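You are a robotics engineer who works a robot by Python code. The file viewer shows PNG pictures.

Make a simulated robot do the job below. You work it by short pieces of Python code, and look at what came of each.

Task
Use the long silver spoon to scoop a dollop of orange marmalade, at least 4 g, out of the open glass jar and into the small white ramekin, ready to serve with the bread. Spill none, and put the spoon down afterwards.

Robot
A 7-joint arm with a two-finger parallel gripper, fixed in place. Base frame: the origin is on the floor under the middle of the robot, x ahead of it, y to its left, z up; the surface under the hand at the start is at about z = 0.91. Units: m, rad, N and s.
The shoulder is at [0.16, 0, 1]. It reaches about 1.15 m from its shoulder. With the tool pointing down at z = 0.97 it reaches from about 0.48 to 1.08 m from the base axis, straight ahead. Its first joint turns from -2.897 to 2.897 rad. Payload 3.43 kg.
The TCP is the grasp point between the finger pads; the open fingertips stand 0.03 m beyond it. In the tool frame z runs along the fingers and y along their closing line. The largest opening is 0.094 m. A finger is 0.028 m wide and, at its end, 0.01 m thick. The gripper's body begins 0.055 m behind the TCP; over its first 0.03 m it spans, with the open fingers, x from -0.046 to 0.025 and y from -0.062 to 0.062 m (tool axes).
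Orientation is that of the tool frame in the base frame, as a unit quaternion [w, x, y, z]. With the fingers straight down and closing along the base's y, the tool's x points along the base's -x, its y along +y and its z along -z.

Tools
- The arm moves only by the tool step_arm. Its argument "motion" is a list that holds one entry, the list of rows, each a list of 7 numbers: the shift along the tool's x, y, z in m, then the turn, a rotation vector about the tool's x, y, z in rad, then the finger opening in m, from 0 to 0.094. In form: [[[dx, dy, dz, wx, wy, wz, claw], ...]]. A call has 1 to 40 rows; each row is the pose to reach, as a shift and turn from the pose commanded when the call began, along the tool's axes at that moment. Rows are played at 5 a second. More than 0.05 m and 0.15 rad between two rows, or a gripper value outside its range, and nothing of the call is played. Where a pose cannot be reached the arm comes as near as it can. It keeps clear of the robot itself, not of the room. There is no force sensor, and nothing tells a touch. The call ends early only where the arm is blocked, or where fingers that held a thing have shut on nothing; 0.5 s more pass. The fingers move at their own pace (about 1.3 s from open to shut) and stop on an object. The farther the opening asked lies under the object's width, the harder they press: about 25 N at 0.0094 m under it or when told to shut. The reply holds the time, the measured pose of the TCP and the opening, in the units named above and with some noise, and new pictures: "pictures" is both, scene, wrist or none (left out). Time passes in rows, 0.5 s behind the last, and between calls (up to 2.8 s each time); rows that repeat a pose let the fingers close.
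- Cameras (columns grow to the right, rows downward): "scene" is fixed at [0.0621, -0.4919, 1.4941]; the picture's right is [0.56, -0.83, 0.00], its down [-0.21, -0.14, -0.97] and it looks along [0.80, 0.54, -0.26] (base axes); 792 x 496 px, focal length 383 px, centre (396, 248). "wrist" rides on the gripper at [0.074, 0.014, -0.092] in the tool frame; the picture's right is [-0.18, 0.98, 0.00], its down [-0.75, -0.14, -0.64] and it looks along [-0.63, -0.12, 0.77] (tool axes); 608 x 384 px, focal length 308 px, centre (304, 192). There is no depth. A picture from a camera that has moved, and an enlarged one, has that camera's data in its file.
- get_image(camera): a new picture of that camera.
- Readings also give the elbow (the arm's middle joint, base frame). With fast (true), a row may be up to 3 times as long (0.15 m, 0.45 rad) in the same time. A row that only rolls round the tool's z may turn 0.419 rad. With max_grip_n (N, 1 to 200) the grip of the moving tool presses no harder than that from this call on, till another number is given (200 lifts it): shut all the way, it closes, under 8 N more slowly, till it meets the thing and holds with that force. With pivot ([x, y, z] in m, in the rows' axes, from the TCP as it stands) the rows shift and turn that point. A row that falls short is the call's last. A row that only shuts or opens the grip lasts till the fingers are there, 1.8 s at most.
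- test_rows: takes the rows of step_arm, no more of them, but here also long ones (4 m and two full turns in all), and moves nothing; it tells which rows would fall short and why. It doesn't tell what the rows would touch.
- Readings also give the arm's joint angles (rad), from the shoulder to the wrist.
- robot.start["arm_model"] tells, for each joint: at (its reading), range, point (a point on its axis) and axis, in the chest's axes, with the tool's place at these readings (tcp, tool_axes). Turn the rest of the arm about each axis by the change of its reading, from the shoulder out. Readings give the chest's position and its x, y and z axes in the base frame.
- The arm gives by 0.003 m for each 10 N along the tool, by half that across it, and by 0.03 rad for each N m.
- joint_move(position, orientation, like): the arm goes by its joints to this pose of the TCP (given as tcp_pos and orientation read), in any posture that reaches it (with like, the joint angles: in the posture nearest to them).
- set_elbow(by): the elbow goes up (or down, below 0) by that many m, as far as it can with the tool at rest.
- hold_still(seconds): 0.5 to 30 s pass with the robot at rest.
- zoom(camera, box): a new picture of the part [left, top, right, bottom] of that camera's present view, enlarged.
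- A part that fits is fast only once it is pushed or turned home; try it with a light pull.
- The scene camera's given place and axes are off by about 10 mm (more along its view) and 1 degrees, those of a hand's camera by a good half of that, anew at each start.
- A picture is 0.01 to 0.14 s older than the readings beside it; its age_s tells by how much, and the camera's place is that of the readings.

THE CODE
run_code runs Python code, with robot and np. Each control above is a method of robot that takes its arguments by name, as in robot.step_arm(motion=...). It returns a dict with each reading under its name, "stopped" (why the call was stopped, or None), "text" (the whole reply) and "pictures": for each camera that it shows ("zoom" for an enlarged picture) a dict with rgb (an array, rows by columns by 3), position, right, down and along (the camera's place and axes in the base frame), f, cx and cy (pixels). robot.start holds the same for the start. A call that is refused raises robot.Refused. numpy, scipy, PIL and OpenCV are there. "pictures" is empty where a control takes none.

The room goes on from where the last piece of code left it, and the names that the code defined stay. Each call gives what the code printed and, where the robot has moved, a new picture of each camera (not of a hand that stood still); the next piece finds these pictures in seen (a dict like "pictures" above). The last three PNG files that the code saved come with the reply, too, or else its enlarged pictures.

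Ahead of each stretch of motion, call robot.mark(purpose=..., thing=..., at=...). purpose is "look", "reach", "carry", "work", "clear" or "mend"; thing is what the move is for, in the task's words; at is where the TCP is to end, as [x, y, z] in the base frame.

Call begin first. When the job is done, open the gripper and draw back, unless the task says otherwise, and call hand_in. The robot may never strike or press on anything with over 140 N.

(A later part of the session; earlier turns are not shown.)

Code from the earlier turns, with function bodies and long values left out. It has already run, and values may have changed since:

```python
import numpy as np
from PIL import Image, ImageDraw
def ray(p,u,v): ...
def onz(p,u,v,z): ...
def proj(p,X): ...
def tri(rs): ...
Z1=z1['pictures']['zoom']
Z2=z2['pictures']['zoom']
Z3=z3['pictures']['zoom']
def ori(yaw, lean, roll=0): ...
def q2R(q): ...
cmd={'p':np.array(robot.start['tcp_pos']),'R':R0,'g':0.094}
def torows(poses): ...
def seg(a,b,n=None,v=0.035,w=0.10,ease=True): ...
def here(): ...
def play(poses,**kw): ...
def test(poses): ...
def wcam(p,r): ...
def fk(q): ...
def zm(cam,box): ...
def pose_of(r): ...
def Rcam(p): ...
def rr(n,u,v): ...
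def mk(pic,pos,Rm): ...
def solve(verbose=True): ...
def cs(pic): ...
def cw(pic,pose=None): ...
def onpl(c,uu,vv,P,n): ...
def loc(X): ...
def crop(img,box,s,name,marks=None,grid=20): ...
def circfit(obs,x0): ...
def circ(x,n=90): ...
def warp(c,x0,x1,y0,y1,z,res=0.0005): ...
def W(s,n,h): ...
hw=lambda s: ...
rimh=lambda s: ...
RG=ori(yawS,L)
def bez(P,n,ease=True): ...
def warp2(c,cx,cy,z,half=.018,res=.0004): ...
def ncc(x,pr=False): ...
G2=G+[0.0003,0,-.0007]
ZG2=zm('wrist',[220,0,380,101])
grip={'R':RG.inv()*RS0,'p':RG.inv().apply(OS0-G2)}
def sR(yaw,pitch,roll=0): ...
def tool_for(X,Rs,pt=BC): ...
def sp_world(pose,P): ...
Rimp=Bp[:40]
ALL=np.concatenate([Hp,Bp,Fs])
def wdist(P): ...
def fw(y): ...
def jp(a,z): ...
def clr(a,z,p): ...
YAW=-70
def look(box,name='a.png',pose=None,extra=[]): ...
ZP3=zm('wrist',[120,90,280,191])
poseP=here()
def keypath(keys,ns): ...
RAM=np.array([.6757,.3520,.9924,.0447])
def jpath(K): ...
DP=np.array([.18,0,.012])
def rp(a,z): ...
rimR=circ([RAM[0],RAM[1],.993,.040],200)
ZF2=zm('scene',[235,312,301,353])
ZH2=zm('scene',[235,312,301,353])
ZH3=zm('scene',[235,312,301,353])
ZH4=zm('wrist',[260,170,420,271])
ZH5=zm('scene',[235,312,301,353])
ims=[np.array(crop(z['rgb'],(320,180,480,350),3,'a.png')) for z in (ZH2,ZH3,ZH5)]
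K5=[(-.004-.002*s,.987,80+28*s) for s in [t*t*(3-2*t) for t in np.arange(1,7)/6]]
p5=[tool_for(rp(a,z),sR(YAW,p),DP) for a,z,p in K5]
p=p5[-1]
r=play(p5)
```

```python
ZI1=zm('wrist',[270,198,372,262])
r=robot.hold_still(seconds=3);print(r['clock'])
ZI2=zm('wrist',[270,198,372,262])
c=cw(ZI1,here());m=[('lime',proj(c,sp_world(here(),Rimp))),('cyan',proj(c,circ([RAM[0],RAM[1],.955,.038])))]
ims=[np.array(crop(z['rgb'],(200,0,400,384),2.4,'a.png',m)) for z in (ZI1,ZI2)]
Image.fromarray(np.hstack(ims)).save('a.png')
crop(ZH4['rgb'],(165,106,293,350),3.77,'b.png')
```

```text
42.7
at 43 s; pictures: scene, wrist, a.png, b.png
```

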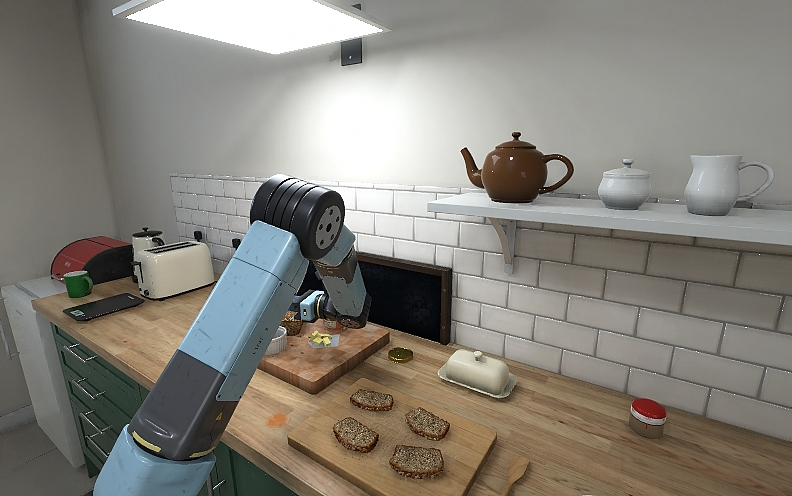

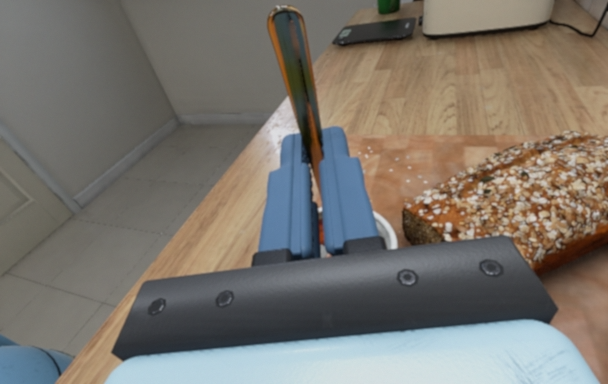

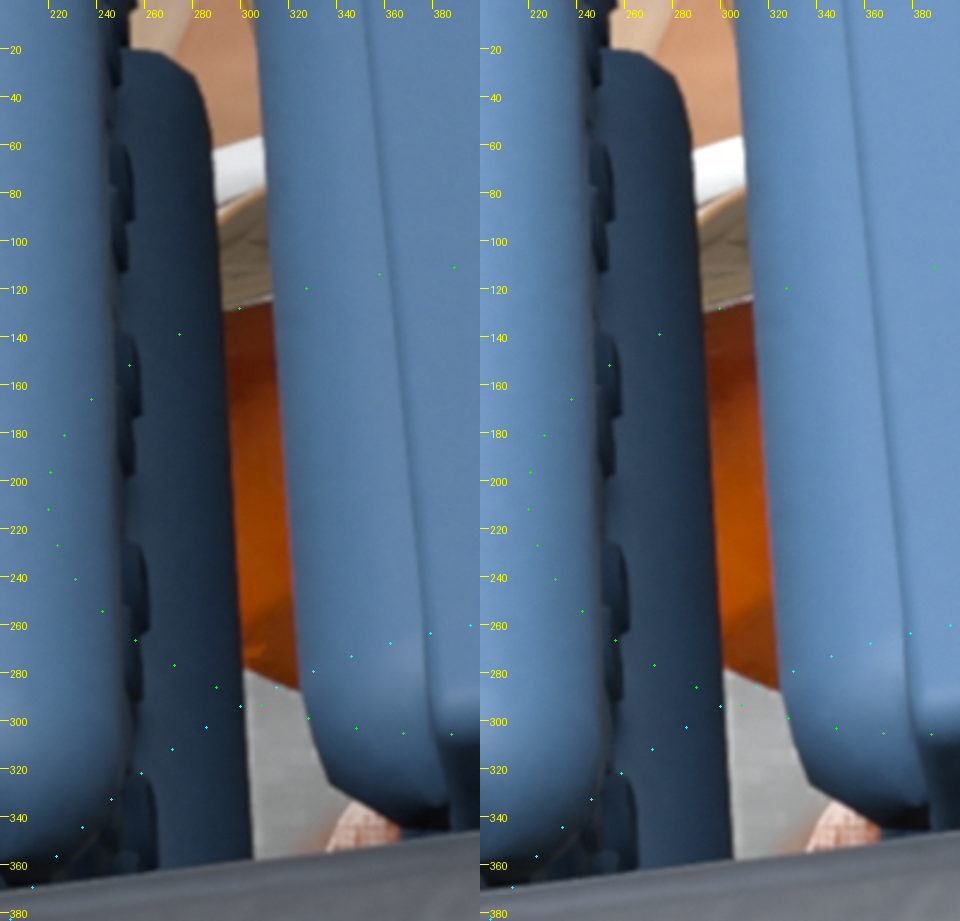

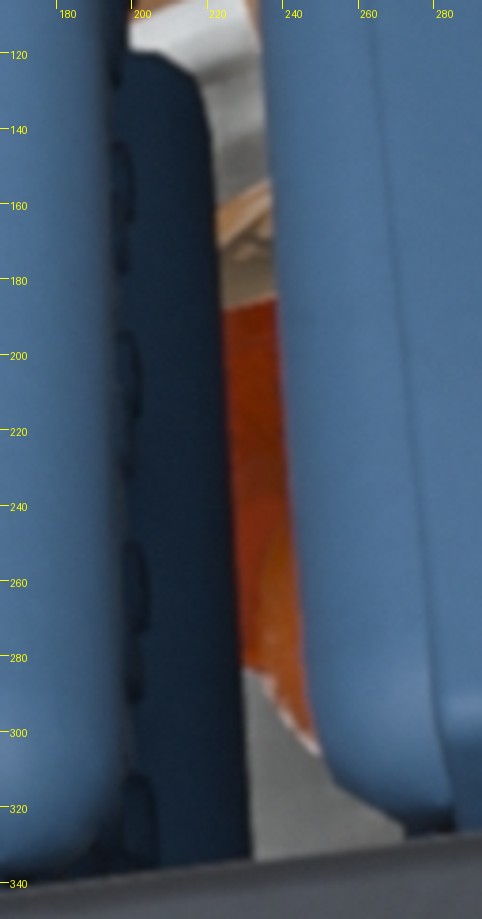

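```python
K6=[(-.006+.006*s,.987+.053*s,108-63*s) for s in [t*t*(3-2*t) for t in np.arange(1,14)/13]]
p6=[tool_for(rp(a,z),sR(YAW,p),DP) for a,z,p in K6]
print([round(np.min(np.linalg.norm(sp_world(p,ALL)[:,None]-rimR[None],axis=2))*1e3) for p in p6])
robot.mark(purpose='carry',thing='emptied spoon out of the ramekin',at=[float(x) for x in p6[-1][0]])
r=play(p6)
ZJ1=zm('scene',[225,280,357,363]);ZJ2=zm('scene',[232,300,298,341]);ZJ3=zm('wrist',[230,140,420,260])
```

```text
[23, 24, 25, 26, 29, 32, 35, 39, 43, 47, 50, 51, 52]
t 45.8 stopped None tcp [0.6521, 0.4148, 1.138] err [-0.0006 -0.0007  0.0005] rot err [-0.0059 -0.0009 -0.0025] gap 0.0084 q [-0.335, 0.325, 0.286, 1.669, 0.412, 1.073, 1.642] elbow [0.3439, 0.0761, 1.4582]
at 46 s; pictures: scene, wrist, 089_zoom.png, 090_zoom.png, 091_zoom.png
```

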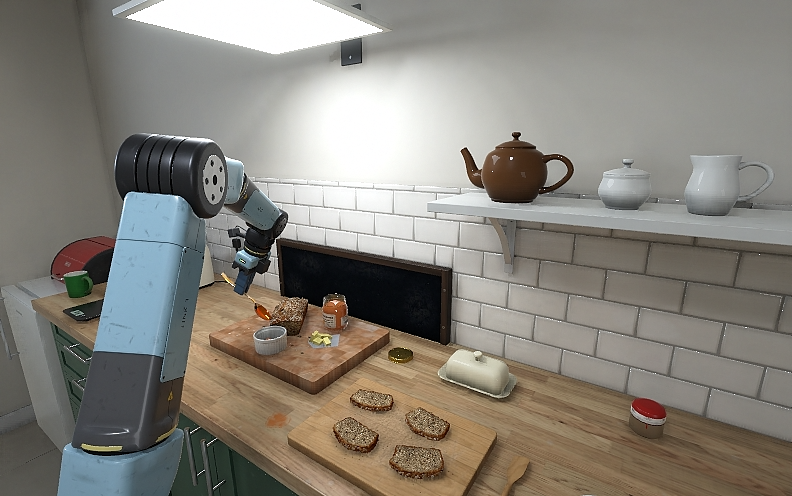

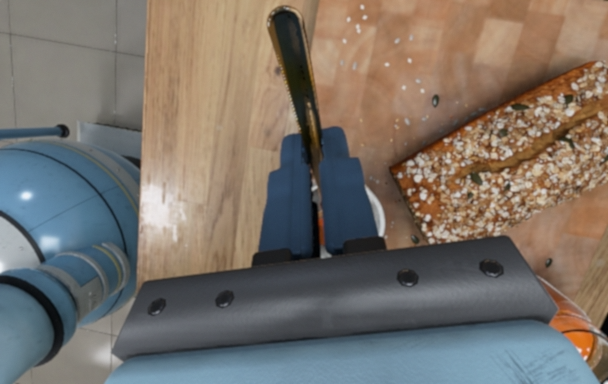

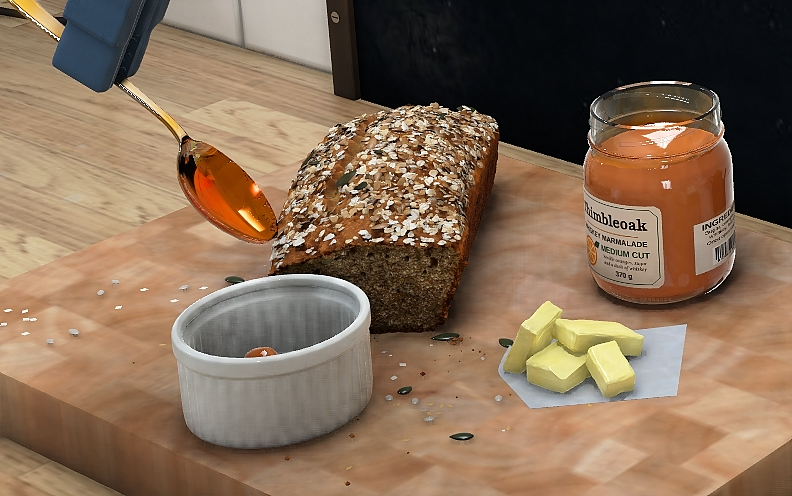

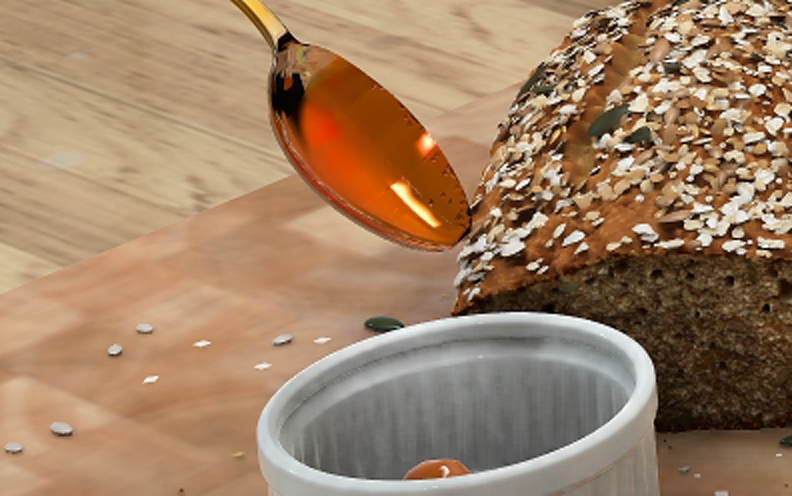

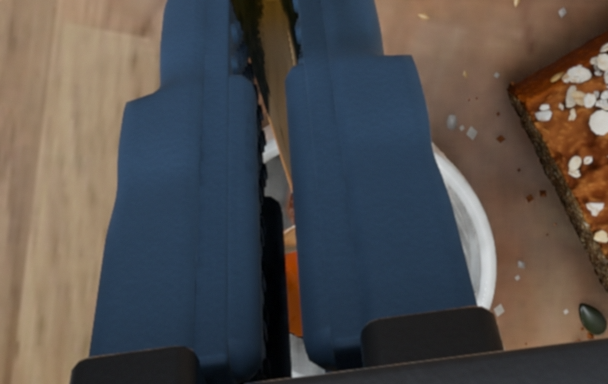

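```python
UP=(G2+[0,0,.06],RG,0.)
def camat(p): return cw(dict(f=307.8,cx=304,cy=192),p)
Dc=np.array([RAM[0],RAM[1],.965])
for pos,y,pt in [((.615,.43,1.135),-45,32),((.61,.435,1.135),-40,30),((.62,.43,1.14),-40,33),((.60,.44,1.13),-35,28),((.63,.425,1.14),-38,35)]:
    P=(np.array(pos),sR(y,pt)*grip['R'].inv(),0.);c=camat(P);d=c['position']-Dc
    print(pos,y,pt,proj(c,Dc).round(),'elev',np.degrees(np.arctan2(d[2],np.linalg.norm(d[:2]))).round(),'tip',sp_world(P,DP))
```

```text
(0.615, 0.43, 1.135) -45 32 [323. 205.] elev 62.0 tip [0.677  0.3679 1.0552]
(0.61, 0.435, 1.135) -40 30 [315. 204.] elev 60.0 tip [0.6793 0.3768 1.0583]
(0.62, 0.43, 1.14) -40 33 [312. 203.] elev 63.0 tip [0.6861 0.3745 1.0587]
(0.6, 0.44, 1.13) -35 28 [308. 208.] elev 57.0 tip [0.6762 0.3866 1.0565]
(0.63, 0.425, 1.14) -38 35 [306. 200.] elev 65.0 tip [0.6957 0.3736 1.0558]
at 46 s; pictures: none, as the robot has not moved
```

```python
P=(np.array([.55,.43,1.13]),sR(-60,29)*grip['R'].inv(),0.);c=camat(P);d=c['position']-Dc
q=proj(c,Dc);print(q,np.degrees(np.arctan2(d[2],np.linalg.norm(d[:2]))),sp_world(P,DP))
if q[0]>390 and q[1]<222:
    robot.mark(purpose='carry',thing='long silver spoon back to its place on the counter',at=[float(x) for x in G2])
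    r=play(seg(here(),P,n=7))
    ZK1=zm('wrist',[int(q[0])-70,int(q[1])-40,int(q[0])+70,int(q[1])+48]);poseK=here()
```

```text
[402.049  211.7898] 54.27143607020298 [0.5958 0.3505 1.0549]
t 47.7 stopped None tcp [0.5502, 0.4292, 1.1288] err [ 0.0002 -0.0008 -0.0012] rot err [ 0.0034 -0.0015 -0.0063] gap 0.0084 q [-0.515, 0.223, 0.298, 1.785, 0.134, 1.089, 1.798] elbow [0.2873, 0.0835, 1.4766]
at 48 s; pictures: scene, wrist, 094_zoom.png
```

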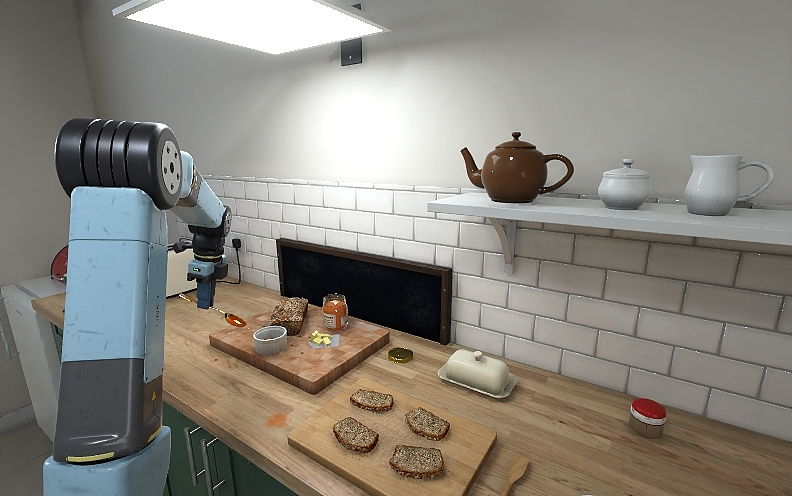

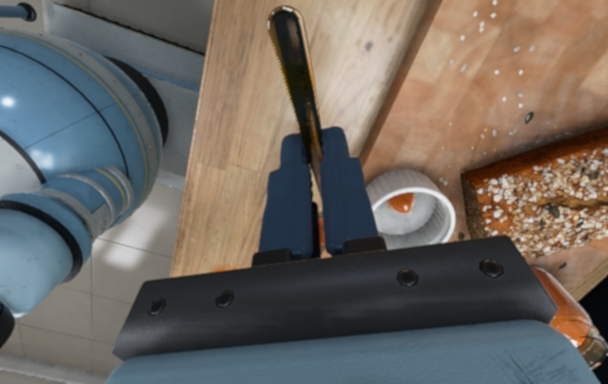

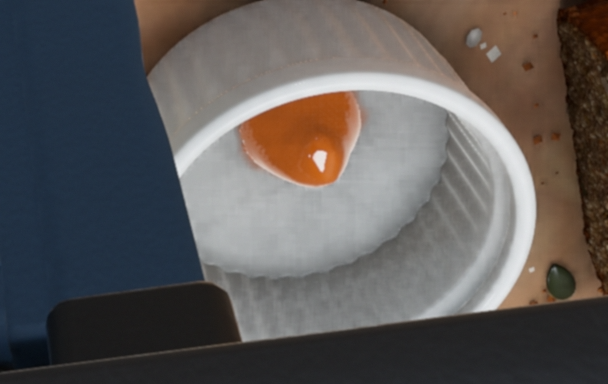

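```python
c=cw(ZK1,poseK);ZK2=zm('scene',[245,322,295,353]);c2=cs(ZK2)
# floor height from the floor's edge in two wrist views
fl,e=circfit([(cw(ZP3,poseP),[(176,270),(290,152),(215,185),(210,350)]),(c,[(215,266),(280,278),(350,265),(410,222),(442,165),(447,125)])],[RAM[0],RAM[1],.955,.038]);print('floor',fl,e)
def mask(z,box):
    a=np.asarray(z['rgb']).astype(float);m=(a[...,0]-a[...,2]>70)&(a[...,0]>1.45*a[...,1]);M=np.zeros_like(m);M[box[1]:box[3],box[0]:box[2]]=m[box[1]:box[3],box[0]:box[2]];return M
print('apex',tri([ray(c,320,163),ray(cs(ZJ2),440,463)]))
for z in (fl[2],fl[2]+.004): 
    a,b=onz(c,240,135,z),onz(c,361,112,z);print(a,b,np.linalg.norm(a-b))
a=crop(ZK1['rgb'],(200,60,400,220),4,'a.png',[('red',proj(c,circ(RAM)))])
crop(ZK2['rgb'],(250,180,520,340),3,'b.png')
```

```text
floor [0.6754 0.3523 0.9567 0.0372] [-0.6  1.9 -0.8 -0.3  0.4  0.   1.5 -0.4 -1.5  0.2]
apex (array([0.6746, 0.3602, 0.9726]), [np.float64(0.0012867309510255387), np.float64(0.001286730951025561)])
[0.6592 0.3539 0.9567] [0.684  0.37   0.9567] 0.02964348983595578
[0.6573 0.3558 0.9607] [0.6819 0.3717 0.9607] 0.02923523832965489
at 48 s; pictures: a.png, b.png
```

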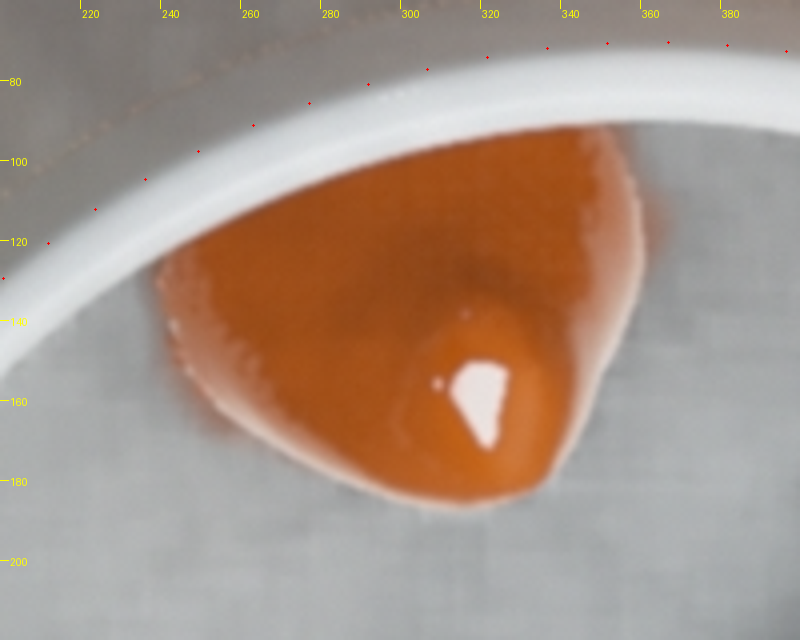

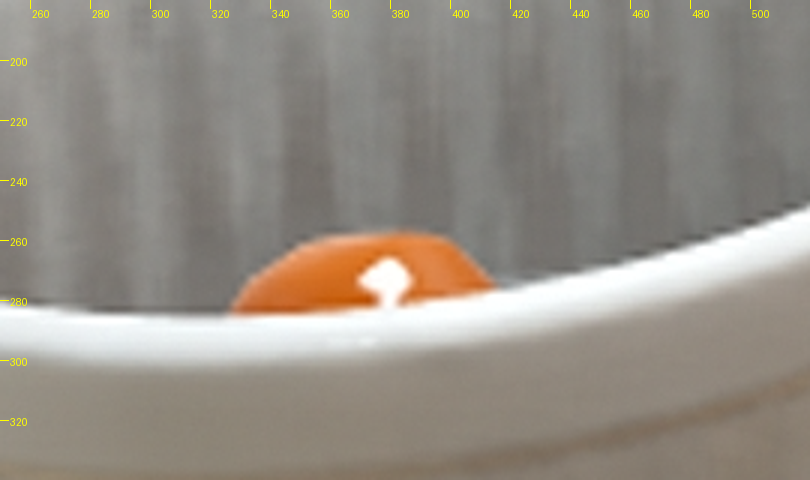

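```python
G3=G2+[.002,0,.0002]
n=16
pp=bez([cmd['p'],cmd['p']+[-.05,.05,-.03],G3+[0,0,.08],G3+[0,0,.03],G3],n)
rot=seg(here(),(G3,RG,0.),n=12);rot=[x[1] for x in rot]+[RG]*4
p7=[(a,b,0.) for a,b in zip(pp,rot)]
for p in p7:
    Pw=sp_world(p,ALL);print(p[0],Pw[np.argmax(Pw[:,0])],round(Pw[:,2].min(),4))
test(p7)
ok=all(np.all((sp_world(p,ALL)[:,0]<.608)|(sp_world(p,ALL)[:,2]>1.015)) for p in p7);print(ok)
if ok:
    robot.mark(purpose='carry',thing='long silver spoon back to its place on the counter',at=[float(x) for x in G3])
    r=play(p7)
    ZM=zm('wrist',[220,0,380,101]);Image.fromarray(np.hstack([ZG2['rgb'],ZM['rgb']]).astype(np.uint8)).save('a.png')
```

```text
[0.5478 0.4322 1.1286] [0.6064 0.363  1.0554] 1.0478
[0.5417 0.4384 1.1244] [0.6051 0.367  1.0519] 1.046
[0.5328 0.4475 1.1168] [0.6035 0.3789 1.0484] 1.0422
[0.5222 0.4583 1.1056] [0.6018 0.3905 1.0412] 1.0358
[0.5113 0.4698 1.0907] [0.6004 0.4047 1.0319] 1.0267
[0.501  0.4808 1.0728] [0.5994 0.4232 1.0212] 1.0151
[0.4921 0.4905 1.0529] [0.5988 0.4386 1.0081] 1.0013
[0.485  0.4982 1.0322] [0.5984 0.4556 0.9946] 0.9866
[0.48   0.5039 1.0123] [0.5983 0.4672 0.9807] 0.9718
[0.4767 0.5075 0.9941] [0.5983 0.4784 0.9675] 0.9578
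[0.4749 0.5096 0.9785] [0.5983 0.4856 0.9552] 0.945
[0.4741 0.5106 0.9659] [0.598  0.4884 0.9437] 0.9329
[0.4738 0.5109 0.9563] [0.5977 0.4888 0.9341] 0.9233
[0.4737 0.511  0.9495] [0.5977 0.4889 0.9274] 0.9166
[0.4737 0.511  0.9455] [0.5976 0.4889 0.9234] 0.9126
[0.4737 0.511  0.9442] [0.5976 0.4889 0.922 ] 0.9112
every row is in reach
True
t 51.2 stopped None tcp [0.4742, 0.5104, 0.9446] err [ 0.0005 -0.0006  0.0004] rot err [-0.001  -0.0068 -0.0053] gap 0.0084 q [-0.895, 0.445, 0.286, 1.958, -0.639, 0.787, 1.819] elbow [0.3092, 0.2023, 1.43]
at 51 s; pictures: scene, wrist, a.png
```

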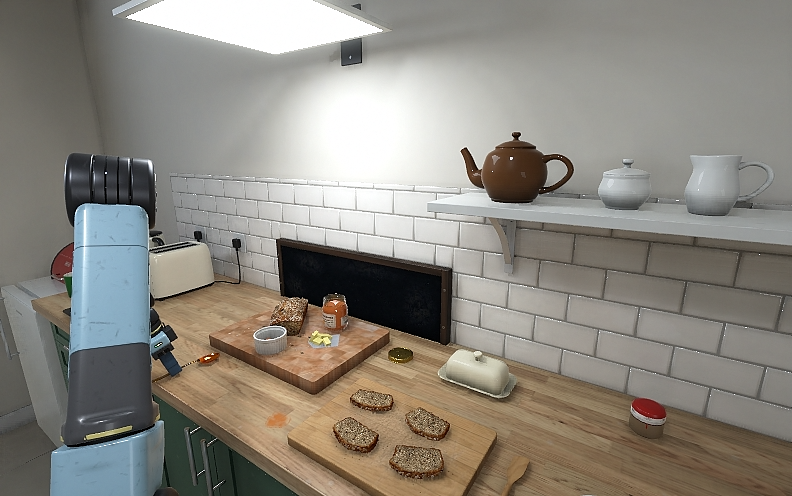

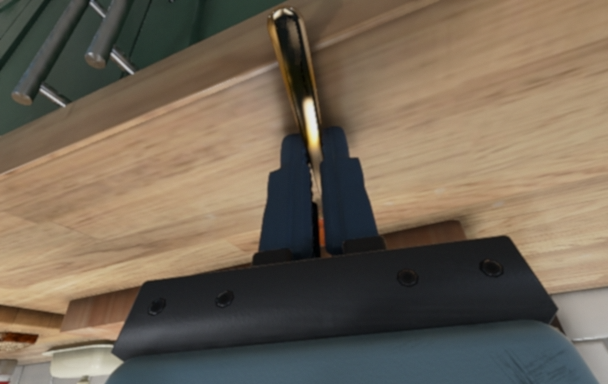

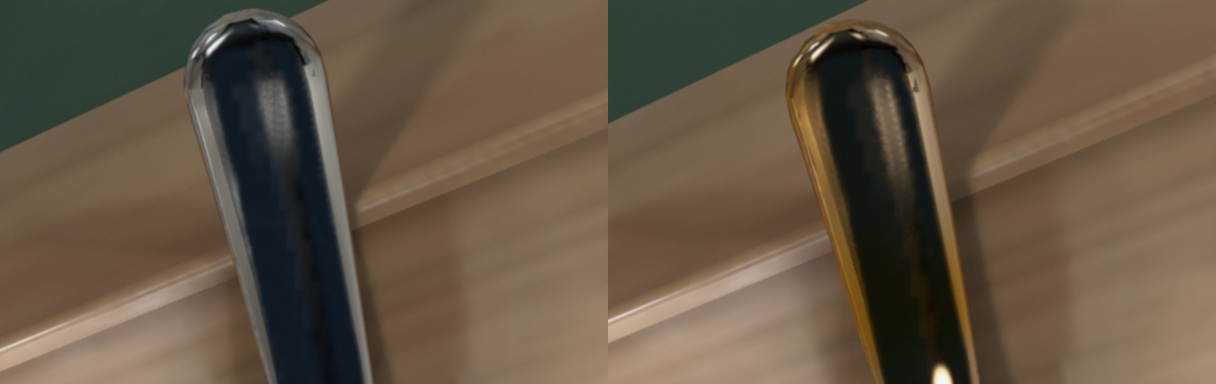

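```python
END=(G3+[-.02,.004,.17],RG,0.094)
robot.mark(purpose='clear',thing='long silver spoon',at=[float(x) for x in END[0]])
O=(G3,RG,0.03)
r=play([O]+seg(O,END,n=8))
ZN1=zm('scene',[130,330,262,413]);ZN2=zm('scene',[240,280,372,363]);ZN3=zm('scene',[100,230,460,455])
for nm,a,b in (('a.png',Z1,ZN1),('b.png',Z2,ZN2),('c.png',Z3,ZN3)):
    Image.fromarray(np.hstack([a['rgb'],b['rgb']]).astype(np.uint8)).save(nm)
```

```text
t 53.8 stopped None tcp [0.4535, 0.5147, 1.1121] err [-0.0002 -0.0003 -0.0021] rot err [-0.0008  0.0015 -0.0013] gap 0.0918 q [-0.862, 0.258, 0.354, 1.796, -0.452, 1.093, 1.611] elbow [0.2565, 0.1382, 1.4731]
at 54 s; pictures: scene, wrist, a.png, b.png, c.png
```

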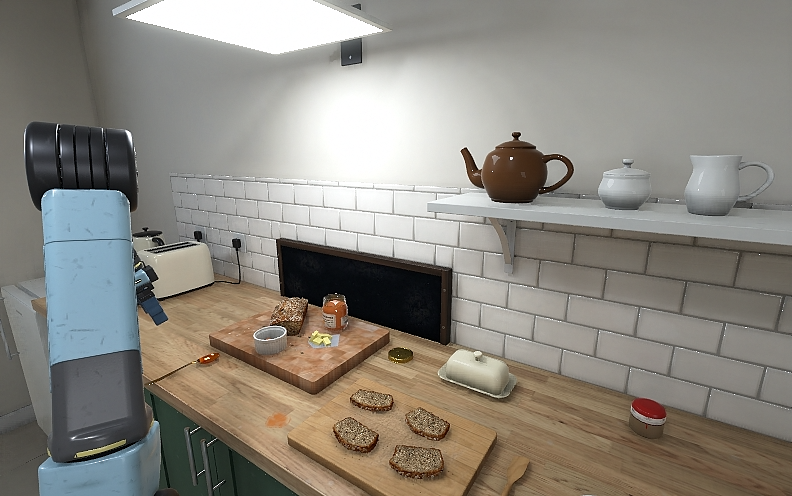

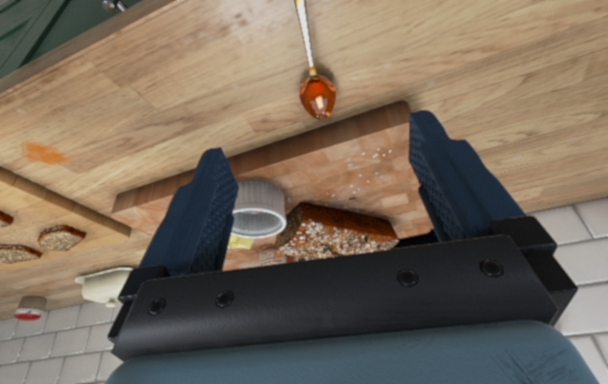

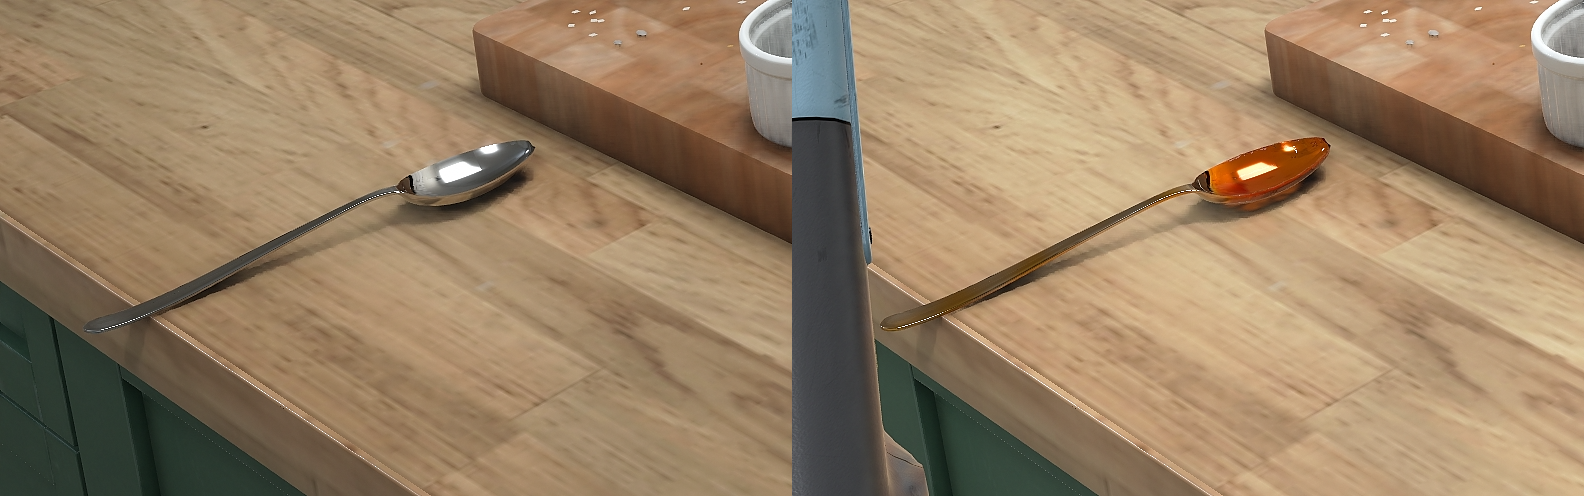

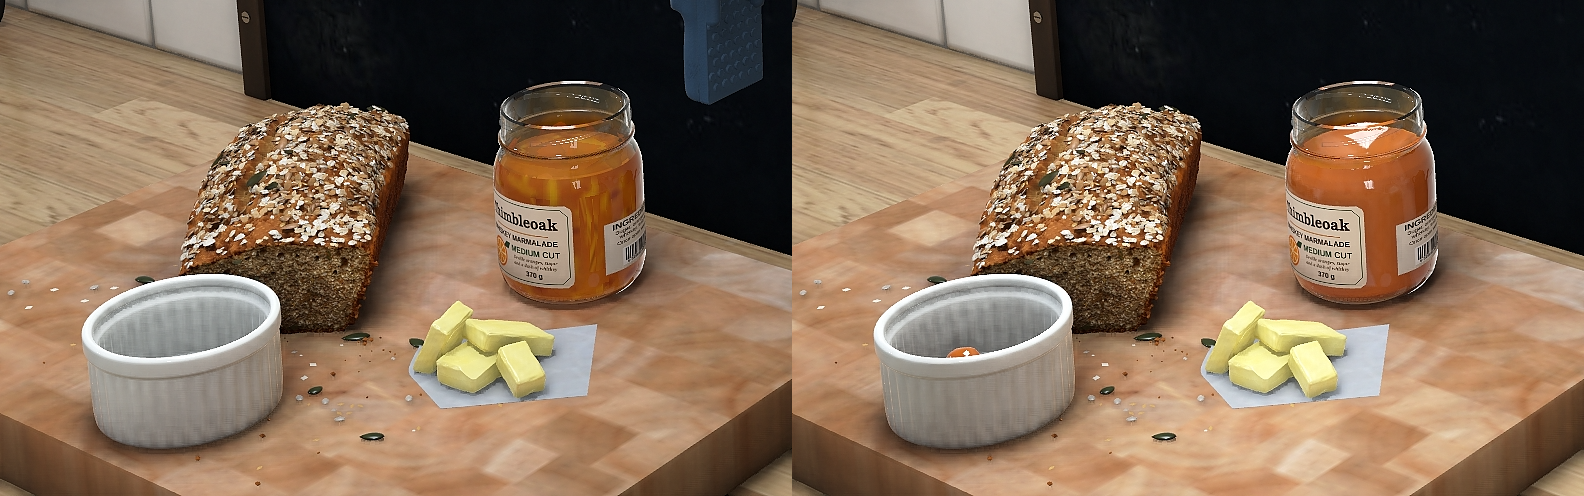

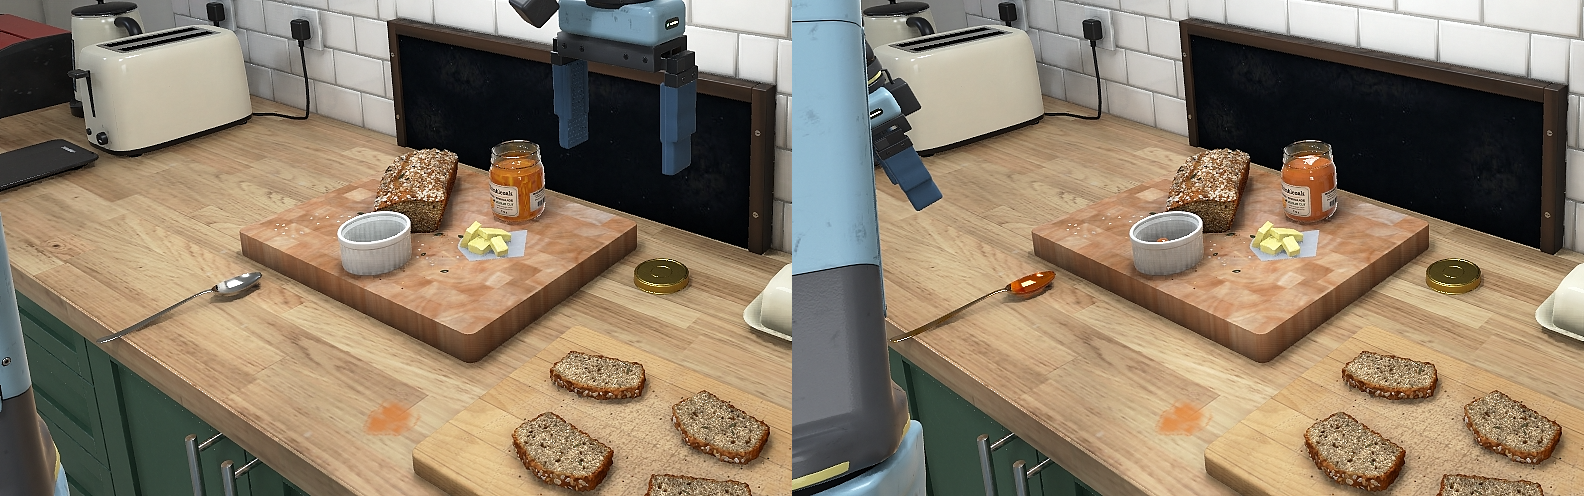

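```python
z=zm('scene',[185,343,229,371]);z=zm('wrist',[265,62,367,126])
```

```text
at 54 s; pictures: 106_zoom.png, 107_zoom.png
```

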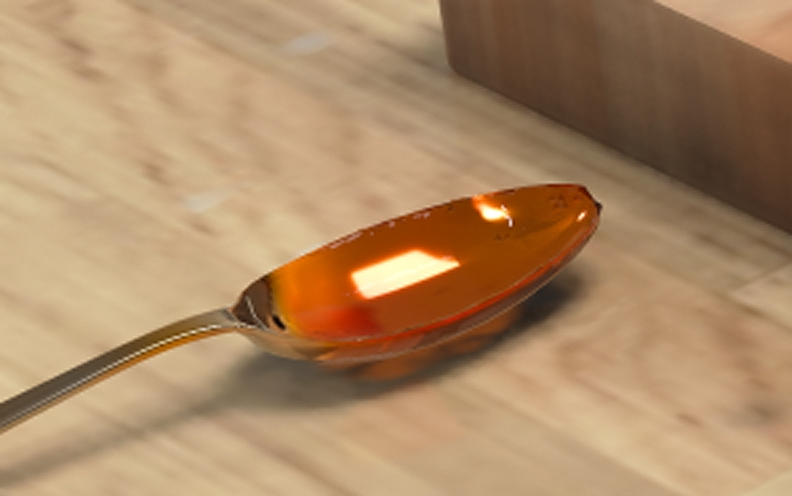

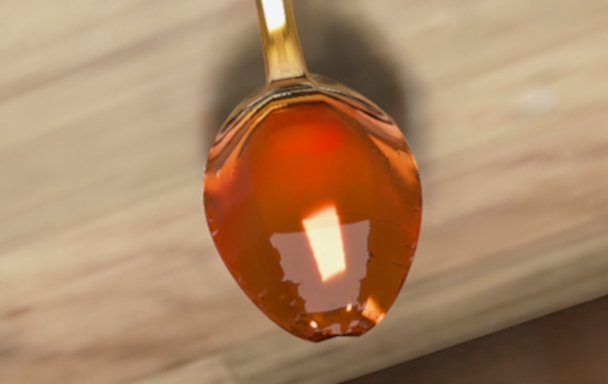

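Request:
hand_in()

```text
Handed in.
```

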